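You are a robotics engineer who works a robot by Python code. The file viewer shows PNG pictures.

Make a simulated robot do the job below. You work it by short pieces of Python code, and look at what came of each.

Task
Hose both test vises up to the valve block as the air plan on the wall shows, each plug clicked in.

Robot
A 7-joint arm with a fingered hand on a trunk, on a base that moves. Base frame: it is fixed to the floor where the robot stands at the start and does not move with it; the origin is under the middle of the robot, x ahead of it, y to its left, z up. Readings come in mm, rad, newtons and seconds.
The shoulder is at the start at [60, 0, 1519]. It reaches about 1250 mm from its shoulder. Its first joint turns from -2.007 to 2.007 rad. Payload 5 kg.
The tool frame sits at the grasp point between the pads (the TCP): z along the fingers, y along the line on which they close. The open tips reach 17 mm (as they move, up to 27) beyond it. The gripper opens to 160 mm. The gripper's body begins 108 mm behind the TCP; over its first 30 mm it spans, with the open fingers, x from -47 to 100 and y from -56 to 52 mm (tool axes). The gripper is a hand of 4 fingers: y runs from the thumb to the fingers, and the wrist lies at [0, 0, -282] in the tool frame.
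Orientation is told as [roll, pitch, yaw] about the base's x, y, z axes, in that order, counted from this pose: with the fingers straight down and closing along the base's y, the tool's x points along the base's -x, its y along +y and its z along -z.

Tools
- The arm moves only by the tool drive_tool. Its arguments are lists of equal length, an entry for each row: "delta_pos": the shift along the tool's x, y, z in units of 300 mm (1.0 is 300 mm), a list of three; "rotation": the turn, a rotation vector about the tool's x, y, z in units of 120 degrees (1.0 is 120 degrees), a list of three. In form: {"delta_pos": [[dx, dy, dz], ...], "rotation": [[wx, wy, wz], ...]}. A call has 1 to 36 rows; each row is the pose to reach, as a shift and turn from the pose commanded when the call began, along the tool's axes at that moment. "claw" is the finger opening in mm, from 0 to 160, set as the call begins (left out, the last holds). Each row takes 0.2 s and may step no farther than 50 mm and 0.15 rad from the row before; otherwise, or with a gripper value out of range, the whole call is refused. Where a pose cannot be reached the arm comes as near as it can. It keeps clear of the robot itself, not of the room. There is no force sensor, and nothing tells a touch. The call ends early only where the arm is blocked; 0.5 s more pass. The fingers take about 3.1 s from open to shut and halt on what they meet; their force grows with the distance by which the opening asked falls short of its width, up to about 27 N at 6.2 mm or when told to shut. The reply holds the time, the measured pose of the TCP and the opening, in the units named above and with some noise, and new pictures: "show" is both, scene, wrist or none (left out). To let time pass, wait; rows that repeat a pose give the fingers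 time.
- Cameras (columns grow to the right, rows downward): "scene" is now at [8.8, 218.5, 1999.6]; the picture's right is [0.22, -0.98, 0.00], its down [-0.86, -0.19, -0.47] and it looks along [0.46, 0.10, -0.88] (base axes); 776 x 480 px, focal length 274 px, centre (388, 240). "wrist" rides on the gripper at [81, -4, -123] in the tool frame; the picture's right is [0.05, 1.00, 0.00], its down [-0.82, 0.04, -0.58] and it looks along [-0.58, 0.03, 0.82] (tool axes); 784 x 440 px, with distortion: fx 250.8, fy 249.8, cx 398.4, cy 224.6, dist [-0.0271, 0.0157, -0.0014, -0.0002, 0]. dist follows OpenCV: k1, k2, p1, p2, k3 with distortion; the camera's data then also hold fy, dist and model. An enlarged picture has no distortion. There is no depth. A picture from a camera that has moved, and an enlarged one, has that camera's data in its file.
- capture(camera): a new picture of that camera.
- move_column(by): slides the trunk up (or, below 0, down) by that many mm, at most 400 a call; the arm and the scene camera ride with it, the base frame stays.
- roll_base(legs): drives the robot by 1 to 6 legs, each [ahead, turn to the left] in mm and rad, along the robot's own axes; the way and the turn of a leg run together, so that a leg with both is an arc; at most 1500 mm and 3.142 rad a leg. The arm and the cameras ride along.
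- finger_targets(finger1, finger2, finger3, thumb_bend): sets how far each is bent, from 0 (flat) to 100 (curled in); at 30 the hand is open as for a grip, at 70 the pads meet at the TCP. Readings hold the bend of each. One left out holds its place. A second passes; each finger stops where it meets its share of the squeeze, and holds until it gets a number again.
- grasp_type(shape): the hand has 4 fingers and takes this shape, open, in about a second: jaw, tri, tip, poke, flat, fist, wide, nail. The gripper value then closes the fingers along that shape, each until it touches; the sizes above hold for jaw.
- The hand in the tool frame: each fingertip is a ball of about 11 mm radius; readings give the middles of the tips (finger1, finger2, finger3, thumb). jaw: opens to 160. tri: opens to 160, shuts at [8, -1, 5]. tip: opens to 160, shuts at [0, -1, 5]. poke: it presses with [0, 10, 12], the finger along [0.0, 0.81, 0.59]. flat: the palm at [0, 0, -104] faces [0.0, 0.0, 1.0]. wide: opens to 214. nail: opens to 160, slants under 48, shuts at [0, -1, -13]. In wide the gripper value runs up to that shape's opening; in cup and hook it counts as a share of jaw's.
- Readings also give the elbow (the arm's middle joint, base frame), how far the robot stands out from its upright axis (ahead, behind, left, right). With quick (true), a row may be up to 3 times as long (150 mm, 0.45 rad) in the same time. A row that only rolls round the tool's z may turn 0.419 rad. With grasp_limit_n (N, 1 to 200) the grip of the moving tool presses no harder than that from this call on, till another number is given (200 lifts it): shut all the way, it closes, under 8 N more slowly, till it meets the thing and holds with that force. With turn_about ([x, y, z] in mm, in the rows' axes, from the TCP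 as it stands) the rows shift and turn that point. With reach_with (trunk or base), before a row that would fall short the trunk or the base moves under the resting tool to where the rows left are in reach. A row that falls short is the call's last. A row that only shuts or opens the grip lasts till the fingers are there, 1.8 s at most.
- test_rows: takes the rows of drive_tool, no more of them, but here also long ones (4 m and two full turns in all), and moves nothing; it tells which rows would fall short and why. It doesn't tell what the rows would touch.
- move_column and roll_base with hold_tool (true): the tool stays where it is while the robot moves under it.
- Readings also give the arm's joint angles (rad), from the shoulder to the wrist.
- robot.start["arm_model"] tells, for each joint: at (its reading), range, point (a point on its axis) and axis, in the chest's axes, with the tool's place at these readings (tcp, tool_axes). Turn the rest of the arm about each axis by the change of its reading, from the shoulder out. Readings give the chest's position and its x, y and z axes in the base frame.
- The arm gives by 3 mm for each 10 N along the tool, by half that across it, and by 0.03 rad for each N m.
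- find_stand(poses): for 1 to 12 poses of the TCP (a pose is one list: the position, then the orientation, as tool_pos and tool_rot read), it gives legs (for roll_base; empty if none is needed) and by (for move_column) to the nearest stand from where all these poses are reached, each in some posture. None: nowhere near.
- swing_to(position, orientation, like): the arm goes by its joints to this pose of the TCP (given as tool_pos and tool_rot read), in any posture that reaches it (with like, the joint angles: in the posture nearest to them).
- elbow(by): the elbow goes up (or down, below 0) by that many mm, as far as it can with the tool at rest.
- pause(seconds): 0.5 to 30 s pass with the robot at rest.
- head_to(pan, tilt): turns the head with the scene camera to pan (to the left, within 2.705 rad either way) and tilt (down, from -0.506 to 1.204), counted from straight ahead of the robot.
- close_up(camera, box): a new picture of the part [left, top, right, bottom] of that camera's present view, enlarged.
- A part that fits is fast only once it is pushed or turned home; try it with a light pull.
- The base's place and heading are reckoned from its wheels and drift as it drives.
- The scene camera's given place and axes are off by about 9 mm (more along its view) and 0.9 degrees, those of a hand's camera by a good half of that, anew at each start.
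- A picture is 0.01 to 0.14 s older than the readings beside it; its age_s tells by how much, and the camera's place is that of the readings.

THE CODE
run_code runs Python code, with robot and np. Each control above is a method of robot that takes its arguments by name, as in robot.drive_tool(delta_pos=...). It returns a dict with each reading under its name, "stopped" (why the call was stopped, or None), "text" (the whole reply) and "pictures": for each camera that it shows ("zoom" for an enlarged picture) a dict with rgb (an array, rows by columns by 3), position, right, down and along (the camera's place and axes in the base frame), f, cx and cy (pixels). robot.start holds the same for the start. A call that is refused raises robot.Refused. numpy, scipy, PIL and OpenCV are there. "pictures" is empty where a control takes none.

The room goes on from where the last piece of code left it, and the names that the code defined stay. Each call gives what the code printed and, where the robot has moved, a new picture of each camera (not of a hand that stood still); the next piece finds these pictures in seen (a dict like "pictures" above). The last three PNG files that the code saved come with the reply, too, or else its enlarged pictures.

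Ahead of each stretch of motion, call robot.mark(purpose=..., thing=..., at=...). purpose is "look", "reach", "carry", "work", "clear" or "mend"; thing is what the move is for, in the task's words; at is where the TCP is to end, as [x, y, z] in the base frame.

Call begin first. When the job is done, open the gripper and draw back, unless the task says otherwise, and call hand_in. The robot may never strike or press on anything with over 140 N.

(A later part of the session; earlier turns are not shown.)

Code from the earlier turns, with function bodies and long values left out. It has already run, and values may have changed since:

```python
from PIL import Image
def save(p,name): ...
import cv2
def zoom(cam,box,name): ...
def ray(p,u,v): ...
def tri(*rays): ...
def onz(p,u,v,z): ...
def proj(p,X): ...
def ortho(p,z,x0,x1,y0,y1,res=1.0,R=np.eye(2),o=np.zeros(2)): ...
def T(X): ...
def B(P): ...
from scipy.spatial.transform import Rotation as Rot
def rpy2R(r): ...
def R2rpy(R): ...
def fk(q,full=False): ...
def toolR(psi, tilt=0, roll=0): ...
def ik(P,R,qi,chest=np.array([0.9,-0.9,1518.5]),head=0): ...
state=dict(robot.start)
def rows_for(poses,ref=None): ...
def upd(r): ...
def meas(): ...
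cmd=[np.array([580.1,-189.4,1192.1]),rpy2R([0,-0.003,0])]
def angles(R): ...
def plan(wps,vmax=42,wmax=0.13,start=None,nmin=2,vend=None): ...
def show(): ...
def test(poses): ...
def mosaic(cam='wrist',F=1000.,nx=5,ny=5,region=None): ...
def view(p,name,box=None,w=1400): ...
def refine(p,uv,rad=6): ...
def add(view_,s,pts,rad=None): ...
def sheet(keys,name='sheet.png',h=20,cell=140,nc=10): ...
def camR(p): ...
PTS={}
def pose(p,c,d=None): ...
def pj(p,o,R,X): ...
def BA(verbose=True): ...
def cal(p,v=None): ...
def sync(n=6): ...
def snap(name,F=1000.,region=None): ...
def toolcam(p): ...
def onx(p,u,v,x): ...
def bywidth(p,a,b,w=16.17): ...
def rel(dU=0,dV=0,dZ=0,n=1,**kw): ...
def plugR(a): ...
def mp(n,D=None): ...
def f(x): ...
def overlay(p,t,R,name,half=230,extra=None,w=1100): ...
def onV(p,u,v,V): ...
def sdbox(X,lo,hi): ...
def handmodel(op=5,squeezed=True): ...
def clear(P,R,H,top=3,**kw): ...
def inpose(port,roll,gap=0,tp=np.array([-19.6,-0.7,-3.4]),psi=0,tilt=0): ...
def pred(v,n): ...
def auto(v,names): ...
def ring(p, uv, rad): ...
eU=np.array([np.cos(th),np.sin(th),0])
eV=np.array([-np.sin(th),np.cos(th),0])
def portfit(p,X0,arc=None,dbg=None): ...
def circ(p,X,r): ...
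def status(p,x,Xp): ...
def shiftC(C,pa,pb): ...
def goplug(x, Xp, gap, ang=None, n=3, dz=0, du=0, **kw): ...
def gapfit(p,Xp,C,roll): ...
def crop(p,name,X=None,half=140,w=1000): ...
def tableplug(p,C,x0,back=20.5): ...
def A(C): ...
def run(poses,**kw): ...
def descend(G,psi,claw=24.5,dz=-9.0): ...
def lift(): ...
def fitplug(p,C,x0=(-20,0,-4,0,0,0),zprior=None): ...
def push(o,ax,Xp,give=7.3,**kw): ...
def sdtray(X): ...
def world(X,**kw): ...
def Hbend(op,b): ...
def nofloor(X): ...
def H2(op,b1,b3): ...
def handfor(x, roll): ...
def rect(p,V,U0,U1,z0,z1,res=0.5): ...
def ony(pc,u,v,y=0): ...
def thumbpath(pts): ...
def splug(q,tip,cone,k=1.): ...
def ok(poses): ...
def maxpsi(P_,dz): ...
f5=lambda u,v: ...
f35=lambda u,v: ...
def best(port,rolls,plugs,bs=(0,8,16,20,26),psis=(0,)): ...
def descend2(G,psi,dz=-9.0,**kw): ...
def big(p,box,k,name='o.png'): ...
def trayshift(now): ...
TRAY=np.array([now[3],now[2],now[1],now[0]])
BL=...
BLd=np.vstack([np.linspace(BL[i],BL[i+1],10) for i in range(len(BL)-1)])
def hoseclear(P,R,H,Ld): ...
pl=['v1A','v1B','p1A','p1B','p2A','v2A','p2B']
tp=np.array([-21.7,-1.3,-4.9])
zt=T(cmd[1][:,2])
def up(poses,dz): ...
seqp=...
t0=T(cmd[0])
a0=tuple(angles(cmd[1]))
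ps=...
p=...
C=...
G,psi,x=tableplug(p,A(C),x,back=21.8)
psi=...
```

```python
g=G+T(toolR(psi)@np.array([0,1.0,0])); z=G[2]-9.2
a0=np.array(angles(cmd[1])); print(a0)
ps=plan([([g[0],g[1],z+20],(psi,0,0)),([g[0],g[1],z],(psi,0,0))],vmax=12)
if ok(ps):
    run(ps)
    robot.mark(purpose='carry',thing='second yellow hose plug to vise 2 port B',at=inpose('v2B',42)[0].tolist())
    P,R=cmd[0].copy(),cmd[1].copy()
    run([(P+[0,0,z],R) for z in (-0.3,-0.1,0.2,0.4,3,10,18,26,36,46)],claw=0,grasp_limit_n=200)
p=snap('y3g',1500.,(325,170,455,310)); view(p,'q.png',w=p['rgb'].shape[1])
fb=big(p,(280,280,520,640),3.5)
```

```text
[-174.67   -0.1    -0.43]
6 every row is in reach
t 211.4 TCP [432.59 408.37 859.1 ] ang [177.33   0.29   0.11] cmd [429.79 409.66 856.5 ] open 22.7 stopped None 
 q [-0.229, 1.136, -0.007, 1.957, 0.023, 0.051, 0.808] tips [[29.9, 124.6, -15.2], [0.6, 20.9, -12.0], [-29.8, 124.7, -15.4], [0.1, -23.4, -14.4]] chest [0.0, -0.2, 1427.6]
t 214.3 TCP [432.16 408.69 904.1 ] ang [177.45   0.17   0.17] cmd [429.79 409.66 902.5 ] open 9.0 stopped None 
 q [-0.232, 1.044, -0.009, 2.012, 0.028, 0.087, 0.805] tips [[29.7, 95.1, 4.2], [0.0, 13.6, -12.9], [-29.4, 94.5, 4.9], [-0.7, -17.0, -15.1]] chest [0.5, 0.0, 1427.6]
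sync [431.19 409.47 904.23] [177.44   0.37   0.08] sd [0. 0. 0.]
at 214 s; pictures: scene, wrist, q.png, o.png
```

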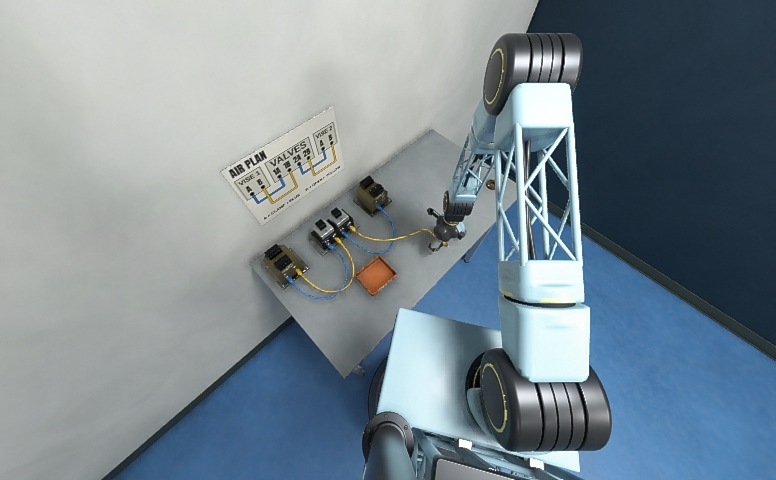

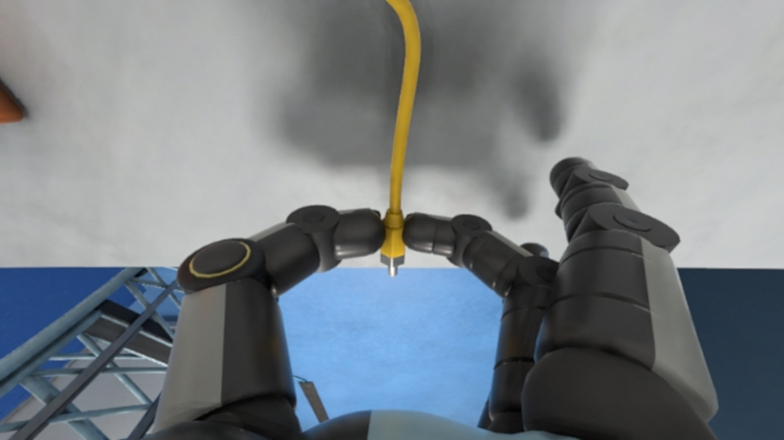

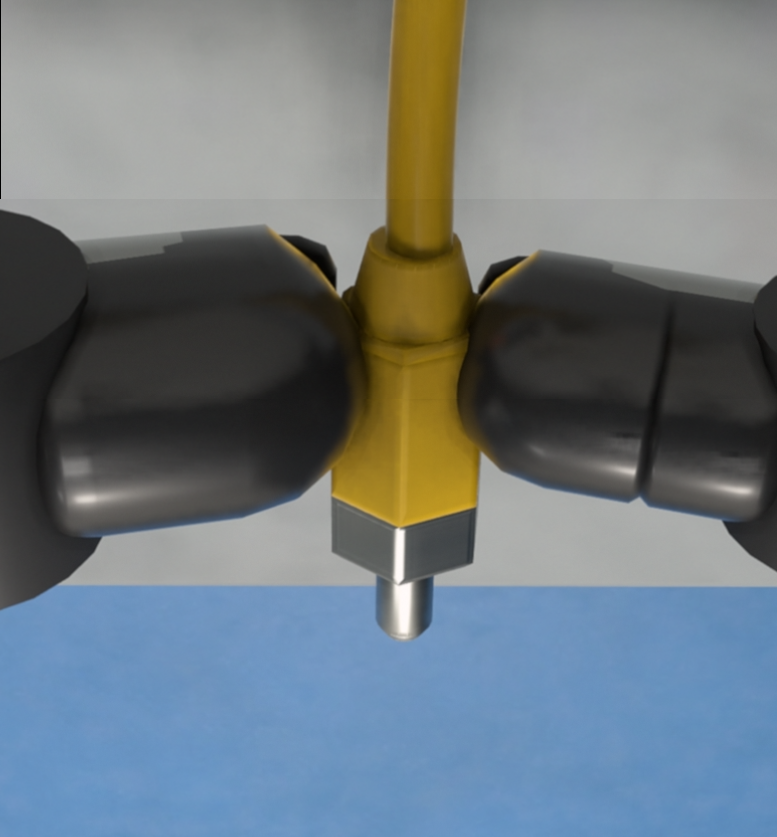

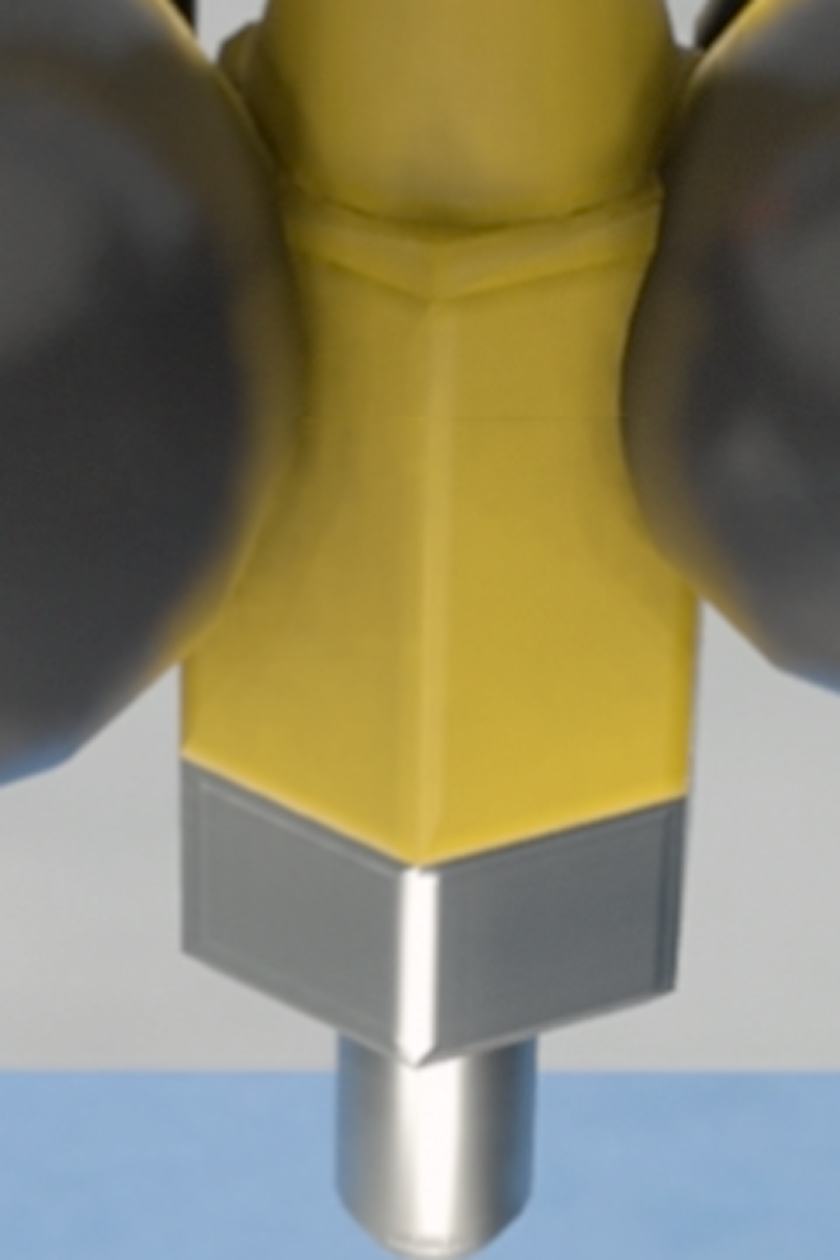

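```python
C={'nL':fb(182,755),'nTL':fb(420,868),'nTR':fb(690,795),'fL':fb(181,948),'fTL':fb(415,1068),'fTR':fb(677,988),'rTL':fb(438,300),'tip':(403.5,613)}
x=fitplug(p,A(C),x0=(-22,0,-10,0,0,26))
overlay(p,x[:3],plugR(x[3:]),'q.png');
for roll in (39,42,45,48):
    R=handfor(x,roll); P=PTS['v2B']-eV*1-R@x[:3]
    print(roll,np.round(angles(R),1),clear(P,R,H2(9,0,0),top=4,plugs=pl),'open',clear(P-eV*2,R,H2(21,2,2),top=2,plugs=pl))
```

```text
plug [-21.51   0.68 -12.    -0.85   3.72  25.36] sd [0.52 0.05 0.52 0.16 0.34 0.41] rms 0.86
39 [ 1.7 -3.4 39. ] [(0.4, 'f3', 'v2jaw'), (5.5, 'f2', 'v2jaw'), (6.7, 'f2', 'v2body'), (7.8, 'thumb', 'v2plate')] open [(-1.8, 'f3', 'v2jaw'), (5.2, 'thumb', 'v2plate')]
42 [ 1.9 -3.3 42. ] [(2.7, 'f3', 'v2jaw'), (5.5, 'f2', 'v2jaw'), (5.9, 'thumb', 'v2plate'), (6.8, 'f2', 'v2body')] open [(0.4, 'f3', 'v2jaw'), (3.3, 'thumb', 'v2plate')]
45 [ 2.  -3.2 45. ] [(3.6, 'f3', 'v2jaw'), (4.1, 'thumb', 'v2plate'), (5.5, 'f2', 'v2jaw'), (6.8, 'f2', 'v2body')] open [(1.5, 'thumb', 'v2plate'), (2.3, 'f3', 'v2jaw')]
48 [ 2.2 -3.1 48. ] [(2.4, 'thumb', 'v2plate'), (3.5, 'f3', 'v2jaw'), (5.7, 'f2', 'v2jaw'), (6.9, 'f2', 'v2body')] open [(-0.1, 'thumb', 'v2plate'), (2.3, 'f3', 'v2jaw')]
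at 214 s; pictures: q.png
```

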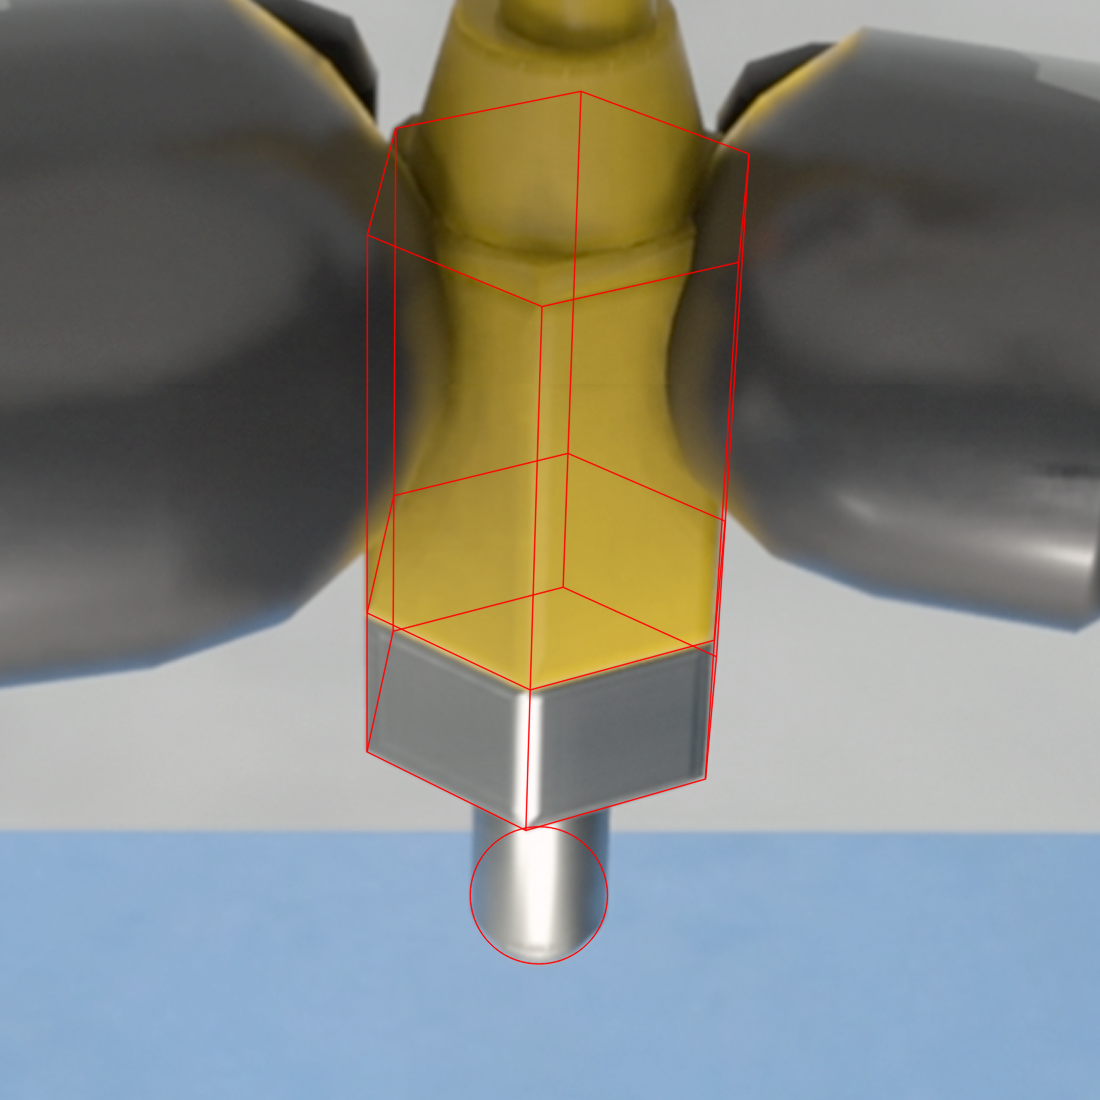

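```python
from scipy.optimize import minimize
pts=np.array([[213.2,705.5],[216,690],[240,631],[285,580],[346,544],[422,511],[437,493],[430,423]],float)
s=np.r_[0,np.cumsum(np.linalg.norm(np.diff(pts,axis=0),axis=1))]; Lh=s[-1]+4; print(s)
N=40; ds=Lh/N; sm=(np.arange(N+1))*ds
k0=np.exp(-0.5*((sm-(Lh-80))/10)**2); k0*=np.radians(-68)/k0.sum()
def shape(th): return np.vstack([[0,0],np.cumsum(np.c_[-np.sin(th),np.cos(th)]*ds,0)])+[213.2,705.5]
def solve(Pe,psi_e,th0,kk=1.0):
    e=np.radians(psi_e); Pc=np.array(Pe)-13*np.array([-np.sin(e),np.cos(e)])
    def E(th): k=np.diff(np.r_[-np.pi,th,e]); return ((k-kk*k0)**2).sum()*100
    so=minimize(E,th0,constraints={'type':'eq','fun':lambda th:(shape(th)[-1]-Pc)/50},method='SLSQP',options={'maxiter':400}); return so.x,so.fun
seg=np.diff(pts,axis=0); an=np.unwrap(np.arctan2(-seg[:,0],seg[:,1])); an-=2*np.pi*np.round((an[0]+np.pi)/(2*np.pi))
th=np.interp((np.arange(N)+.5)*ds,(s[1:]+s[:-1])/2,an)
th_i,_=solve((431,409),-182.6,th)
path=[((431,409),-182.6),((490,445),-150),((525,510),-110),((515,585),-65),((465,645),-25),((415,675),0),((415,718),0)]
img=np.full((520,800,3),255,np.uint8); W=lambda X:np.round(np.c_[(np.array(X)[:,0]-0)*1.1,(780-np.array(X)[:,1])*1.1]).astype(np.int32)
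cv2.polylines(img,[W(TRAY)],True,(200,100,0),2); cv2.polylines(img,[W(BL)],False,(0,0,255),2); cv2.polylines(img,[W([[0,740],[720,740]])],False,(0,0,0),1); cv2.polylines(img,[W([[0,320],[720,320]])],False,(0,0,0),1)
for kk,col in ((1.0,(200,160,0)),(0.3,(0,160,0))):
    t_=th_i.copy()
    for Pe,pe in path:
        t_,E_=solve(Pe,pe,t_,kk); S=shape(t_); cv2.polylines(img,[W(S)],False,col,1); print(kk,Pe,pe,round(E_,1),'tray dist',np.linalg.norm(S-[212,558],axis=1).min().round(0))
Image.fromarray(img).save('o.png')
```

```text
[  0.    15.75  79.45 147.46 218.29 301.15 324.58 394.93]
1.0 (431, 409) -182.6 6.3 tray dist 60.0
1.0 (490, 445) -150 8.4 tray dist 67.0
1.0 (525, 510) -110 14.2 tray dist 62.0
1.0 (515, 585) -65 26.3 tray dist 50.0
1.0 (465, 645) -25 43.1 tray dist 38.0
1.0 (415, 675) 0 56.5 tray dist 31.0
1.0 (415, 718) 0 52.5 tray dist 44.0
0.3 (431, 409) -182.6 14.5 tray dist 52.0
0.3 (490, 445) -150 9.2 tray dist 54.0
0.3 (525, 510) -110 9.0 tray dist 55.0
0.3 (515, 585) -65 14.6 tray dist 49.0
0.3 (465, 645) -25 25.5 tray dist 40.0
0.3 (415, 675) 0 35.4 tray dist 34.0
0.3 (415, 718) 0 34.1 tray dist 46.0
at 214 s; pictures: o.png
```

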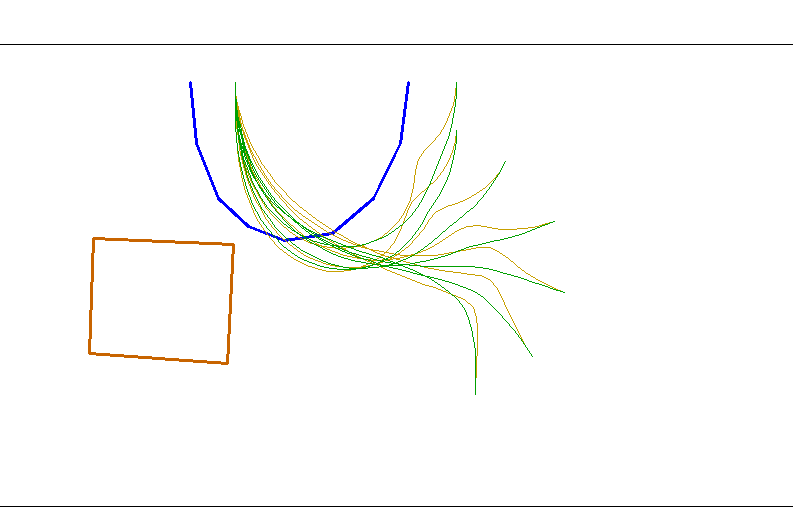

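```python
R=toolR(0,0,44); Pg=PTS['v2B']-eV*42-R@x[:3]; g=T(Pg); print(g)
a0=np.array(angles(cmd[1])); 
def plan2(wps,**kw):
    # start heading unwrapped to the negative side
    global angles
    old=angles
    angles=lambda R_:(lambda a:np.array([a[0]-360 if a[0]>120 else a[0],a[1],a[2]]))(np.array(old(R_)))
    try: return plan(wps,**kw)
    finally: angles=old
ps=plan2([([488,445,918],(-150,0,0)),([520,510,926],(-110,0,4)),([508,583,928],(-65,0,16)),([458,642,922],(-25,0,33)),(g,(0,0,44))],vmax=36,wmax=0.135)
for P,Rr in ps: print(T(P).round(0),angles(Rr).round(0),clear(P,Rr,H2(9,26,26),top=2,plugs=pl),hoseclear(P,Rr,H2(9,26,26),BLd))
print(ok(ps))
tot=[np.degrees(Rot.from_matrix(cmd[1].T@Rr).magnitude()).round(0) for P,Rr in ps]; print(tot)
```

```text
[[406.34 719.86 895.57]
 [405.56 719.52 895.57]
 [404.49 719.   895.57]
 [403.44 718.42 895.57]
 [402.43 717.79 895.57]
 [401.47 717.12 895.57]
 [400.54 716.41 895.57]
 [399.66 715.65 895.57]
 [398.81 714.84 895.57]
 [398.01 714.   895.57]
 [397.25 713.11 895.57]
 [396.54 712.2  895.57]
 [395.95 711.35 895.57]
 [395.4  710.48 895.57]
 [394.88 709.58 895.57]
 [394.41 708.66 895.57]
 [393.98 707.72 895.57]
 [393.59 706.76 895.57]
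 [393.28 705.89 895.57]
 [393.17 705.54 895.57]
 [393.06 705.19 895.57]
 [392.96 704.83 895.57]
 [392.86 704.48 895.57]
 [392.77 704.12 895.57]
 [392.69 703.77 895.57]
 [392.61 703.41 895.57]
 [392.77 704.11 895.57]
 [393.33 706.03 895.57]
 [394.06 707.9  895.57]
 [394.95 709.7  895.57]
 [395.99 711.41 895.57]
 [397.33 713.21 895.57]
 [400.03 715.98 895.57]
 [403.15 718.25 895.57]
 [406.61 719.97 895.57]
 [410.32 721.07 895.57]
 [412.5  721.42 895.57]
 [412.5  721.42 895.57]
 [412.5  721.42 895.57]
 [412.5  721.42 895.57]]
Traceback (most recent call last):
  File "code160", line 2, in <module>
    a0=np.array(angles(cmd[1]));
                ~~~~~~^^^^^^^^
  File "code10", line 9, in angles
    z,y,x=Rot.from_matrix(M).as_euler('ZYX',degrees=True); return np.array([z,-y,x])
    ^^^^^
ValueError: too many values to unpack (expected 3)
at 214 s; pictures: none, as the robot has not moved
```

```python
th=float(np.arctan2(eU[1],eU[0]))
import types
new={'pts','s','Lh','N','ds','sm','k0','shape','solve','seg','an','th','th_i','path','img','W','kk','col','t_','Pe','pe','E_','S','g','z','tot','big','up','best','base','pl','tp','st','now','c0','box','uv','Hs','Y','Yd','names','tiles','M','im','back','Cg','fb','f5','f35','cm','axt','pt','zt','start','seqp','YH','BL','BLd','ZR','s0','L','o','ax','c','q','q2','r','f','n','k','b','d','roll','C'}
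import dis
for n_,f_ in list(globals().items()):
    if isinstance(f_,types.FunctionType) and f_.__globals__ is globals():
        def gl(co):
            out={i.argval for i in dis.get_instructions(co) if i.opname=='LOAD_GLOBAL'}
            for c_ in co.co_consts:
                if isinstance(c_,types.CodeType): out|=gl(c_)
            return out
        u=gl(f_.__code__)&new
        if u: print(n_,u)
print(th,T(cmd[0]),angles(cmd[1]),T(toolR(0)@np.array([-1,0,0])))
```

```text
toolR {'th'}
angles {'th'}
thumbpath {'an', 'g'}
shape {'ds'}
solve {'k0', 'shape'}
-0.5596695888482021 [431.19 409.47 904.23] [177.44   0.37   0.08] [0. 1. 0.]
at 214 s; pictures: none, as the robot has not moved
```

```python
R=toolR(0,0,44); Pg=PTS['v2B']-eV*42-R@x[:3]; g=T(Pg); print(g)
def plan2(wps,**kw):
    global angles
    old=angles
    angles=lambda R_:(lambda a:np.array([a[0]-360 if a[0]>120 else a[0],a[1],a[2]]))(np.array(old(R_)))
    try: return plan(wps,**kw)
    finally: angles=old
ps=plan2([([488,445,918],(-150,0,0)),([520,510,926],(-110,0,4)),([508,583,928],(-65,0,16)),([458,642,922],(-25,0,33)),(g,(0,0,44))],vmax=36,wmax=0.135)
for P,Rr in ps: print(T(P).round(0),angles(Rr).round(0),clear(P,Rr,H2(9,26,26),top=2,plugs=pl),hoseclear(P,Rr,H2(9,26,26),BLd))
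print(ok(ps))
print([np.degrees(Rot.from_matrix(cmd[1].T@Rr).magnitude()).round(0) for P,Rr in ps])
```

```text
[407.16 677.15 895.57]
[438. 412. 906.] [-180.    0.    0.] [(30.4, 'f1', 'table'), (30.7, 'f3', 'table')] (173.4, 'thumb')
[450. 418. 909.] [-173.    0.    0.] [(33.4, 'f1', 'table'), (33.7, 'f3', 'table')] (180.1, 'thumb')
[464. 426. 912.] [-166.    0.    0.] [(36.9, 'f1', 'table'), (37.0, 'f3', 'table')] (182.6, 'cam')
[477. 434. 915.] [-158.    0.    0.] [(40.0, 'f1', 'table'), (40.0, 'f3', 'table')] (184.0, 'cam')
[487. 444. 918.] [-151.    0.    0.] [(42.5, 'f1', 'table'), (42.5, 'f3', 'table')] (184.3, 'cam')
[496. 454. 920.] [-143.   -0.    0.] [(44.8, 'f1', 'table'), (44.8, 'f3', 'table')] (183.9, 'cam')
[504. 466. 922.] [-136.   -0.    1.] [(47.5, 'f1', 'table'), (47.5, 'f3', 'table')] (183.6, 'cam')
[511. 479. 923.] [-128.   -0.    1.] [(50.4, 'f1', 'table'), (50.4, 'f3', 'table')] (183.5, 'cam')
[517. 492. 925.] [-121.   -0.    2.] [(53.4, 'f1', 'table'), (53.4, 'f3', 'table')] (172.7, 'f1')
[520. 505. 926.] [-113.   -0.    4.] [(56.1, 'f1', 'table'), (56.1, 'f3', 'table')] (159.6, 'f1')
[520. 517. 926.] [-106.   -0.    5.] [(58.5, 'f1', 'table'), (58.5, 'f3', 'table')] (145.0, 'f1')
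[519. 529. 927.] [-98.  -0.   6.] [(61.5, 'f1', 'table'), (61.5, 'f3', 'table')] (130.7, 'f1')
[518. 541. 927.] [-91.  -0.   8.] [(64.8, 'f1', 'table'), (64.8, 'f3', 'table')] (117.1, 'f1')
[515. 553. 928.] [-84.  -0.  10.] [(67.3, 'thumb', 'table'), (68.4, 'f1', 'table')] (104.3, 'f1')
[513. 565. 928.] [-77.  -0.  12.] [(66.8, 'thumb', 'table'), (72.2, 'f1', 'table')] (92.6, 'f1')
[510. 576. 928.] [-69.  -0.  15.] [(66.1, 'thumb', 'table'), (74.3, 'f2', 'table')] (82.5, 'f1')
[507. 587. 928.] [-62.  -0.  17.] [(65.2, 'f3', 'v2body'), (65.3, 'thumb', 'table')] (74.1, 'f1')
[501. 598. 928.] [-55.  -0.  20.] [(49.9, 'f3', 'v2body'), (59.8, 'f1', 'plugv2A')] (66.6, 'f1')
[493. 608. 927.] [-48.  -0.  23.] [(37.8, 'f3', 'v2body'), (49.4, 'f3', 'v2jaw')] (60.5, 'f1')
[484. 618. 926.] [-41.  -0.  26.] [(32.0, 'f3', 'v2body'), (37.0, 'f3', 'v2jaw')] (56.5, 'f1')
[473. 628. 924.] [-35.  -0.  29.] [(29.5, 'f3', 'v2body'), (30.7, 'f3', 'v2jaw')] (54.9, 'f1')
[462. 638. 923.] [-28.  -0.  32.] [(28.0, 'f3', 'v2body'), (28.6, 'f3', 'v2jaw')] (55.3, 'f1')
[451. 648. 920.] [-21.  -0.  35.] [(26.9, 'f3', 'v2body'), (27.0, 'f3', 'v2jaw')] (51.5, 'f3')
[438. 658. 914.] [-14.  -0.  38.] [(25.3, 'f3', 'v2body'), (25.9, 'f3', 'v2jaw')] (47.4, 'f3')
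[423. 668. 905.] [-7. -0. 41.] [(23.6, 'f3', 'v2body'), (25.8, 'f3', 'v2jaw')] (43.0, 'f2')
[412. 674. 899.] [-2. -0. 43.] [(18.8, 'thumb', 'table'), (22.8, 'f3', 'v2body')] (30.7, 'f2')
[407. 677. 896.] [ 0. -0. 44.] [(14.8, 'thumb', 'table'), (19.6, 'f2', 'plugv2A')] (24.5, 'f2')
27 would fall short: row 26, 27 (row 26: joint 7 at its end (1 is at the shoulder); short by 1.0 mm and 0.663 rad; another posture of the arm reaches the last pose; with reach_with the robot looks for a place from which the rows are in reach)
False
[np.float64(3.0), np.float64(9.0), np.float64(17.0), np.float64(24.0), np.float64(32.0), np.float64(39.0), np.float64(47.0), np.float64(54.0), np.float64(62.0), np.float64(69.0), np.float64(77.0), np.float64(84.0), np.float64(92.0), np.float64(99.0), np.float64(106.0), np.float64(114.0), np.float64(121.0), np.float64(128.0), np.float64(135.0), np.float64(142.0), np.float64(149.0), np.float64(156.0), np.float64(163.0), np.float64(169.0), np.float64(176.0), np.float64(180.0), np.float64(177.0)]
at 214 s; pictures: scene, wrist
```

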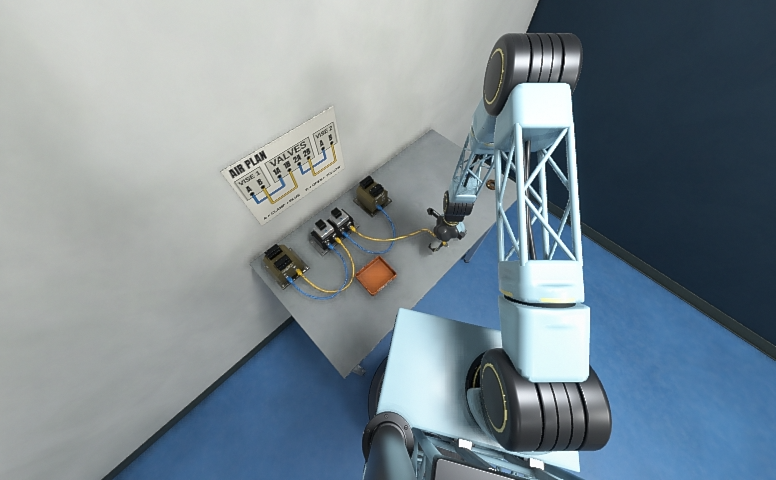

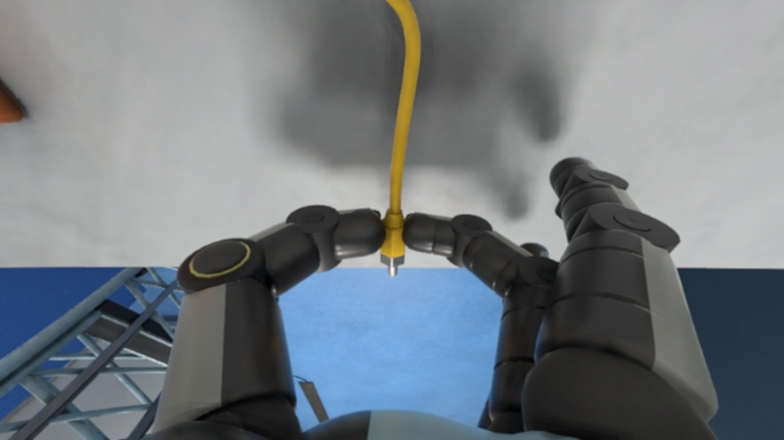

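```python
def rows_for(poses,ref=None):
    P0,Rr=ref if ref is not None else (np.array(state['tool_pos']),rpy2R(state['tool_rot']))
    rv=[]; prev=np.zeros(3)
    for P,R in poses:
        v=Rot.from_matrix(Rr.T@R).as_rotvec(); a=np.linalg.norm(v)
        if a>2.5:
            w=v*(a-2*np.pi)/a
            if np.linalg.norm(w-prev)<np.linalg.norm(v-prev): v=w
        rv.append(v); prev=v
    return dict(delta_pos=[list(map(float,Rr.T@(P-P0)/300)) for P,R in poses],rotation=[list(map(float,v/np.radians(120))) for v in rv])
print(ok(ps), ok(ps+[(Pg+eV*50,R)]))
```

```text
27 every row is in reach
28 every row is in reach
True True
at 214 s; pictures: scene, wrist
```

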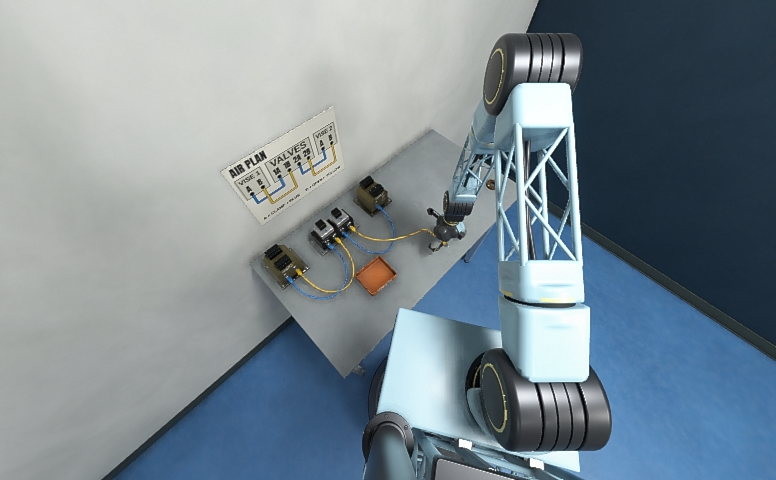

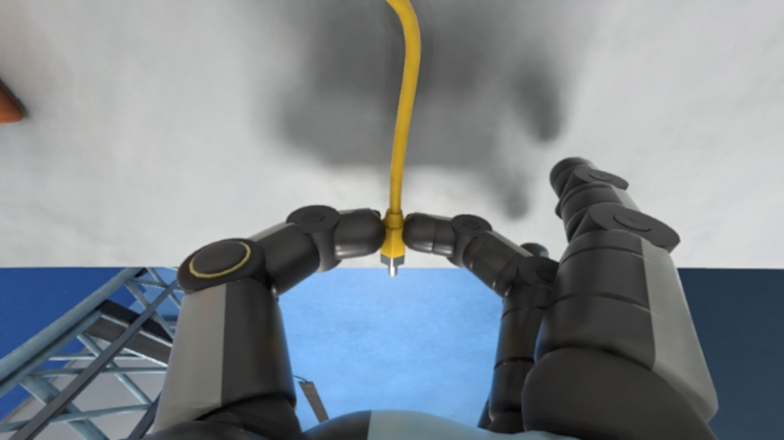

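```python
run(ps)
p=snap('y3a',1500.,(325,170,455,320)); view(p,'q.png',w=p['rgb'].shape[1])
fb=big(p,(280,290,540,680),3.2,'c.png')
q=cal(zoom('scene',[330,165,480,300],'o.png'))
```

```text
t 220.2 TCP [405.82 676.58 896.4 ] ang [-0.18  0.4  43.83] cmd [407.16 677.15 895.57] open 9.0 stopped None 
 q [0.106, 1.791, 1.152, 0.873, -0.71, 1.381, -2.051] tips [[29.7, 95.1, 4.2], [0.0, 13.6, -12.9], [-29.4, 94.5, 4.9], [-0.7, -17.0, -15.1]] chest [-0.3, -1.0, 1426.9]
sync [405.45 676.2  894.85] [-0.11  0.49 43.93] sd [0. 0. 0.]
at 220 s; pictures: scene, wrist, q.png, c.png, o.png
```

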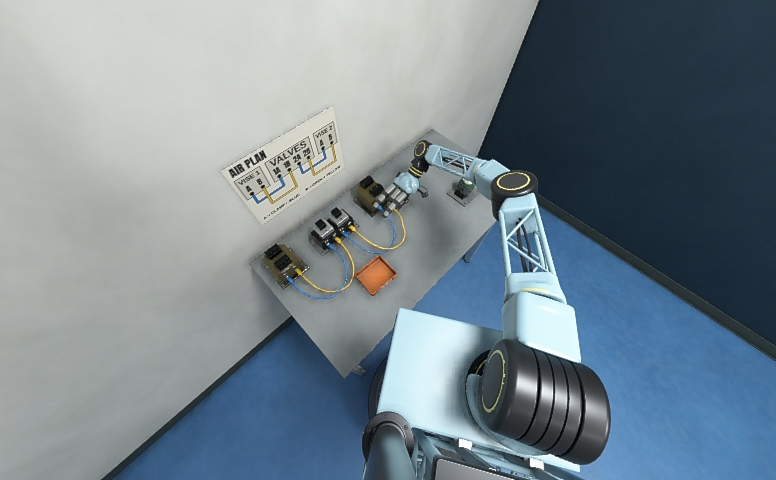

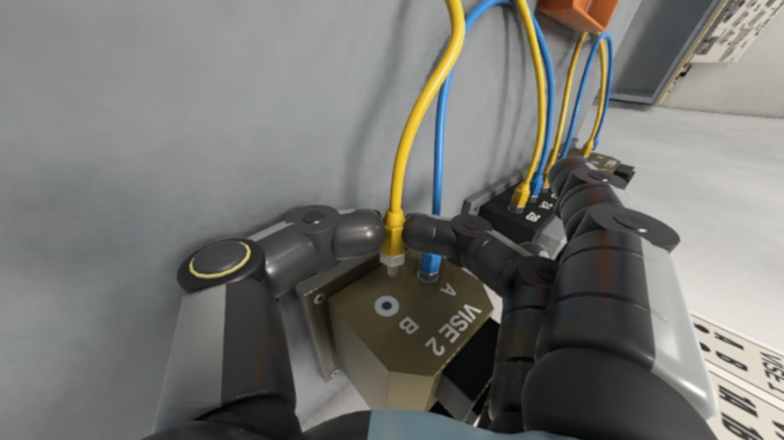

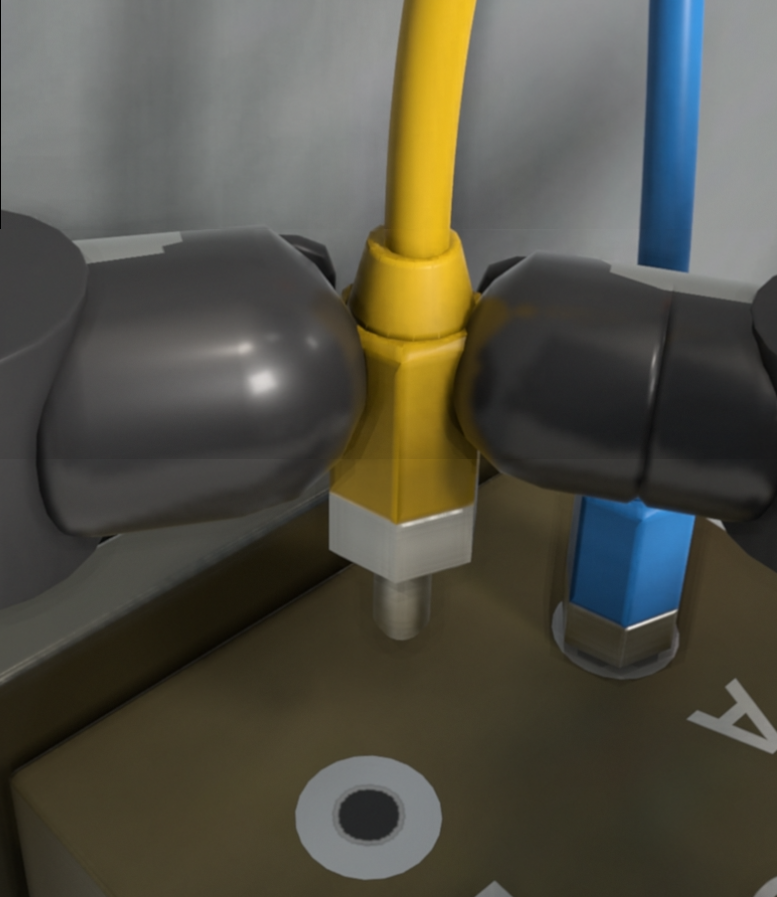

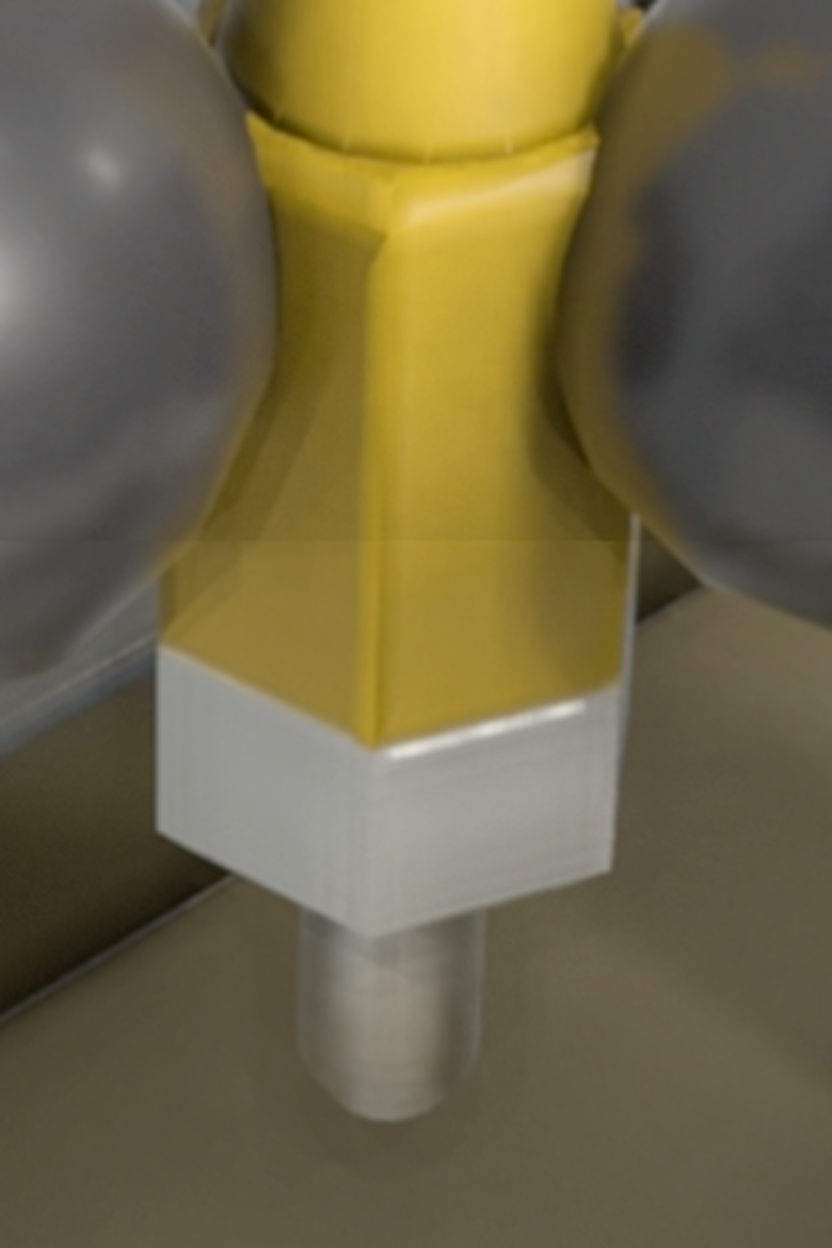

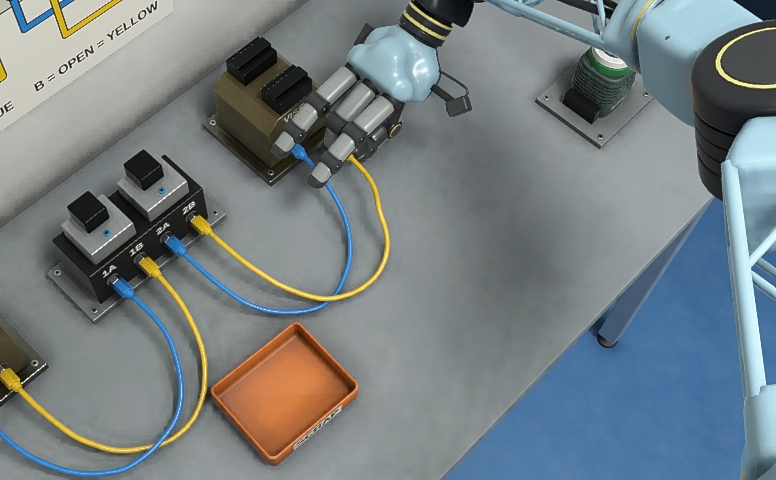

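```python
C={'nL':fb(157,643),'nTL':fb(372,750),'nTR':fb(620,686),'fL':fb(155,828),'fTL':fb(368,939),'fTR':fb(610,869),'rTL':fb(386,232),'tip':fb(390,1030)}
x=fitplug(p,A(C),x0=x)
Xp=portfit(p,PTS['v2B'])
```

```text
plug [-21.07   0.44 -12.19  -0.91   3.95  24.34] sd [0.42 0.04 0.43 0.13 0.28 0.33] rms 0.47
port [416.35 740.91 903.77] inliers 90 rms 0.028
at 220 s; pictures: none, as the robot has not moved
```

```python
def boxedges(lo,hi):
    c=np.array([[ (lo,hi)[i][0],(lo,hi)[j][1],(lo,hi)[k][2]] for i in (0,1) for j in (0,1) for k in (0,1)],float)+[0.4,-0.7,1.5]
    return [(c[a],c[b]) for a in range(8) for b in range(a+1,8) if bin(a^b).count('1')==1]
def drawon(pp,name,edges,gam=0.6,w=1200):
    c=cal(pp); k=w/pp['rgb'].shape[1]; im=cv2.resize(pp['rgb'],None,fx=k,fy=k,interpolation=cv2.INTER_CUBIC); im=(255*(im/255.)**gam).astype(np.uint8)
    for a,b in edges:
        uv=(proj(c,np.array([B(a),B(b)]))+.5)*k-.5; cv2.polylines(im,[np.round(uv*16).astype(np.int32)],False,(255,0,0),1,cv2.LINE_AA,4)
    Image.fromarray(im).save(name)
cm=[cmd[0].copy(),cmd[1].copy()]
pw=snap('y3w',1000.,(280,240,540,430)); cmd[0],cmd[1]=cm
E=boxedges([393.7-27,743,955],[393.7+27,831,982.5])+boxedges([393.7-64,726,857],[393.7+64,855,869.5])
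drawon(pw,'q.png',E)
qs=zoom('scene',[360,168,410,210],'o.png'); drawon(qs,'o.png',E)
```

```text
sync [405.45 676.2  894.85] [-0.11  0.49 43.93] sd [0. 0. 0.]
at 220 s; pictures: q.png, o.png
```

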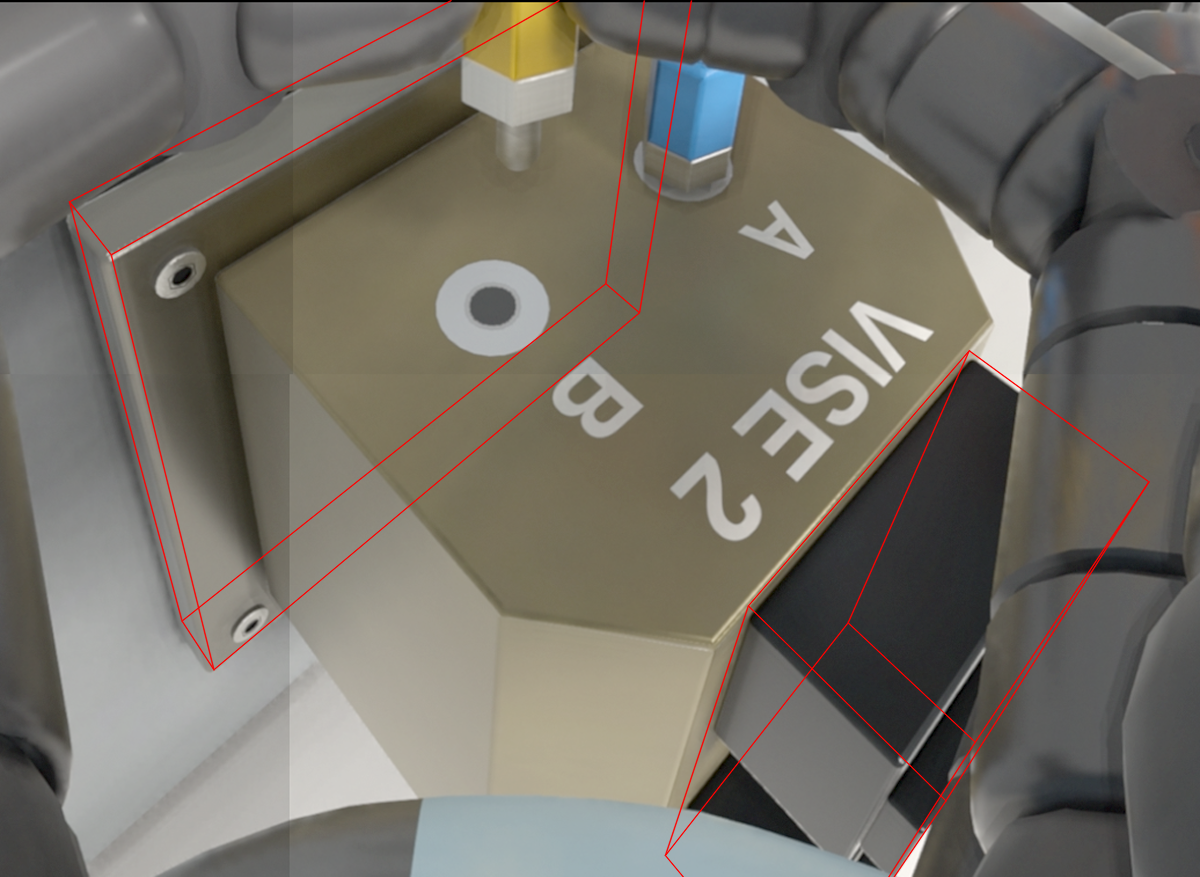

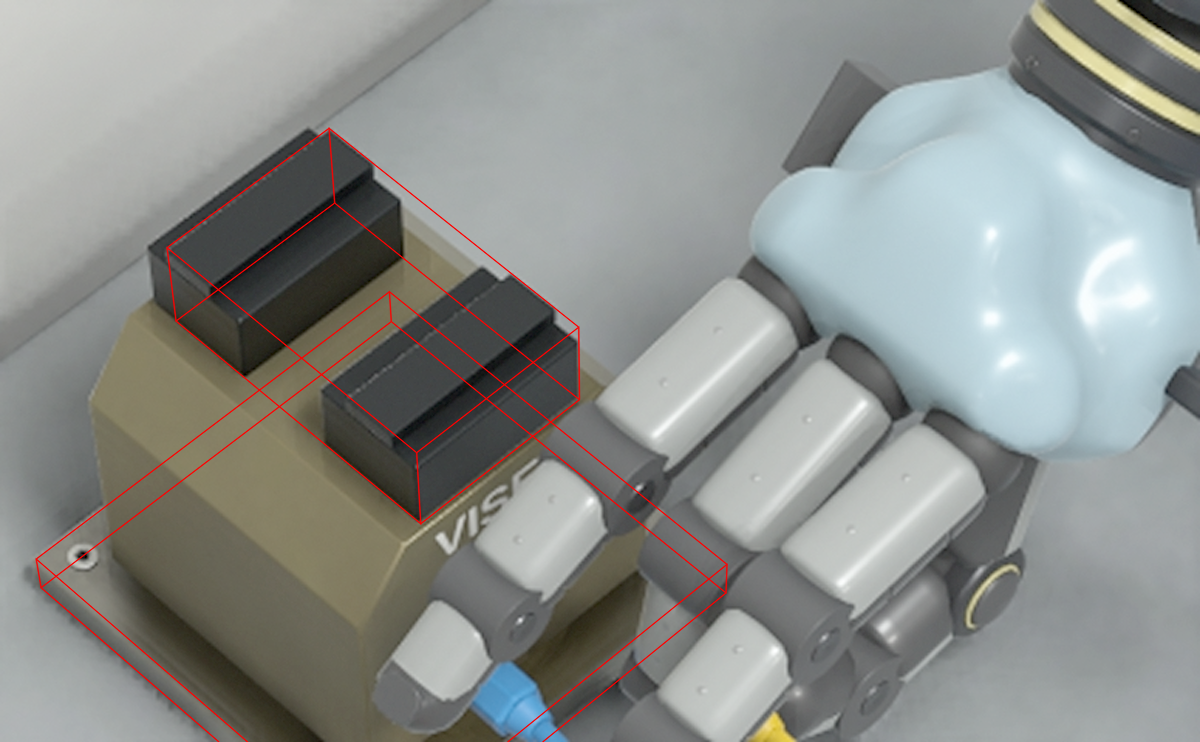

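```python
c=cal(pw); k=1200/pw['rgb'].shape[1]
def onU(c,u,v,U):
    o_,d_=ray(c,u,v); t_=(U-o_@eU)/(d_@eU); return T(o_+d_*t_)
for uv in [(752,614),(902,763),(888,802),(923,831),(716,733)]: print(uv,onU(c,(uv[0]+.5)/k-.5,(uv[1]+.5)/k-.5,421.6).round(1))
_w0=world
def world(X,**kw):
    d=_w0(X,**kw); d['v2jaw']=np.minimum(sdbox(X,[367,743,950],[421.5,831,978.5]),sdbox(X,[367,751,950],[421.5,831,984.5])); return d
for roll in (41,43,44,45,47):
    R=handfor(x,roll); P=Xp-eV*1-R@x[:3]
    print(roll,np.round(angles(R),1),clear(P,R,H2(9,0,0),top=4,plugs=pl),'| slid',clear(P+eV*3,R,H2(9,0,0),top=3,plugs=pl),'| open',clear(P-eV*3,R,H2(19,2,2),top=2,plugs=pl))
```

```text
(752, 614) [421.6 742.1 957.5]
(902, 763) [421.6 742.2 978.8]
(888, 802) [421.6 752.1 979.5]
(923, 831) [421.6 750.8 983.9]
(716, 733) [421.6 776.4 958.1]
41 [ 1.9 -3.6 41. ] [(0.4, 'f3', 'v2jaw'), (5.5, 'thumb', 'v2plate'), (5.8, 'f2', 'v2body'), (5.8, 'f2', 'v2jaw')] | slid [(0.4, 'f3', 'v2jaw'), (2.8, 'f2', 'v2body'), (2.8, 'f2', 'v2jaw')] | open [(-1.8, 'f3', 'v2jaw'), (3.9, 'thumb', 'v2plate')]
43 [ 2.  -3.5 43. ] [(1.8, 'f3', 'v2jaw'), (4.3, 'thumb', 'v2plate'), (5.9, 'f2', 'v2body'), (5.9, 'f2', 'v2jaw')] | slid [(1.8, 'f3', 'v2jaw'), (2.9, 'f2', 'v2body'), (2.9, 'f2', 'v2jaw')] | open [(-0.2, 'f3', 'v2jaw'), (2.7, 'thumb', 'v2plate')]
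44 [ 2.1 -3.5 44. ] [(2.1, 'f3', 'v2jaw'), (3.7, 'thumb', 'v2plate'), (5.9, 'f2', 'v2body'), (5.9, 'f2', 'v2jaw')] | slid [(2.1, 'f3', 'v2jaw'), (2.8, 'thumb', 'v2plate'), (2.9, 'f2', 'v2body')] | open [(0.6, 'f3', 'v2jaw'), (2.2, 'thumb', 'v2plate')]
45 [ 2.2 -3.4 45. ] [(2.2, 'f3', 'v2jaw'), (3.1, 'thumb', 'v2plate'), (5.9, 'f2', 'v2body'), (5.9, 'f2', 'v2jaw')] | slid [(2.2, 'f3', 'v2jaw'), (2.2, 'thumb', 'v2plate'), (2.9, 'f2', 'v2body')] | open [(0.8, 'f3', 'v2jaw'), (1.6, 'thumb', 'v2plate')]
47 [ 2.3 -3.4 47. ] [(2.0, 'thumb', 'v2plate'), (2.2, 'f3', 'v2jaw'), (5.9, 'f2', 'v2body'), (5.9, 'f2', 'v2jaw')] | slid [(1.0, 'thumb', 'v2plate'), (2.2, 'f3', 'v2jaw'), (2.9, 'f2', 'v2jaw')] | open [(0.6, 'thumb', 'v2plate'), (1.0, 'f3', 'v2jaw')]
at 220 s; pictures: none, as the robot has not moved
```

```python
r=upd(robot.finger_targets(finger1=0,finger3=0)); print(r['bend'],r['fingertips'])
pw=snap('y3x',700.,(420,130,784,440))
c=cal(pw); print('cam',T(c['position']))
H=H2(9,0,0)
E=boxedges([393.7-27,752,977],[393.7+27,765,982.5])
for n in ('f1','f3'):
    a=H[n]; X=T(pw['P']+a[:,:3]@pw['R'].T); X[:,2]-=a[:,3]; print(n,X[:,2].min().round(1))
    E+=[(X[i],X[i+1]) for i in range(8,len(X)-1)]
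drawon(pw,'q.png',E)
```

```text
[1.0, 74.0, 0.0, 58.0] [[30.2, 125.3, -15.7], [-0.3, 13.6, -12.6], [-30.0, 125.2, -14.8], [0.4, -17.7, -14.0]]
sync [405.71 676.49 894.76] [-0.17  0.43 43.86] sd [0. 0. 0.]
cam [492.36 593.34 982.39]
f1 986.1
f3 986.5
at 221 s; pictures: scene, wrist, q.png
```

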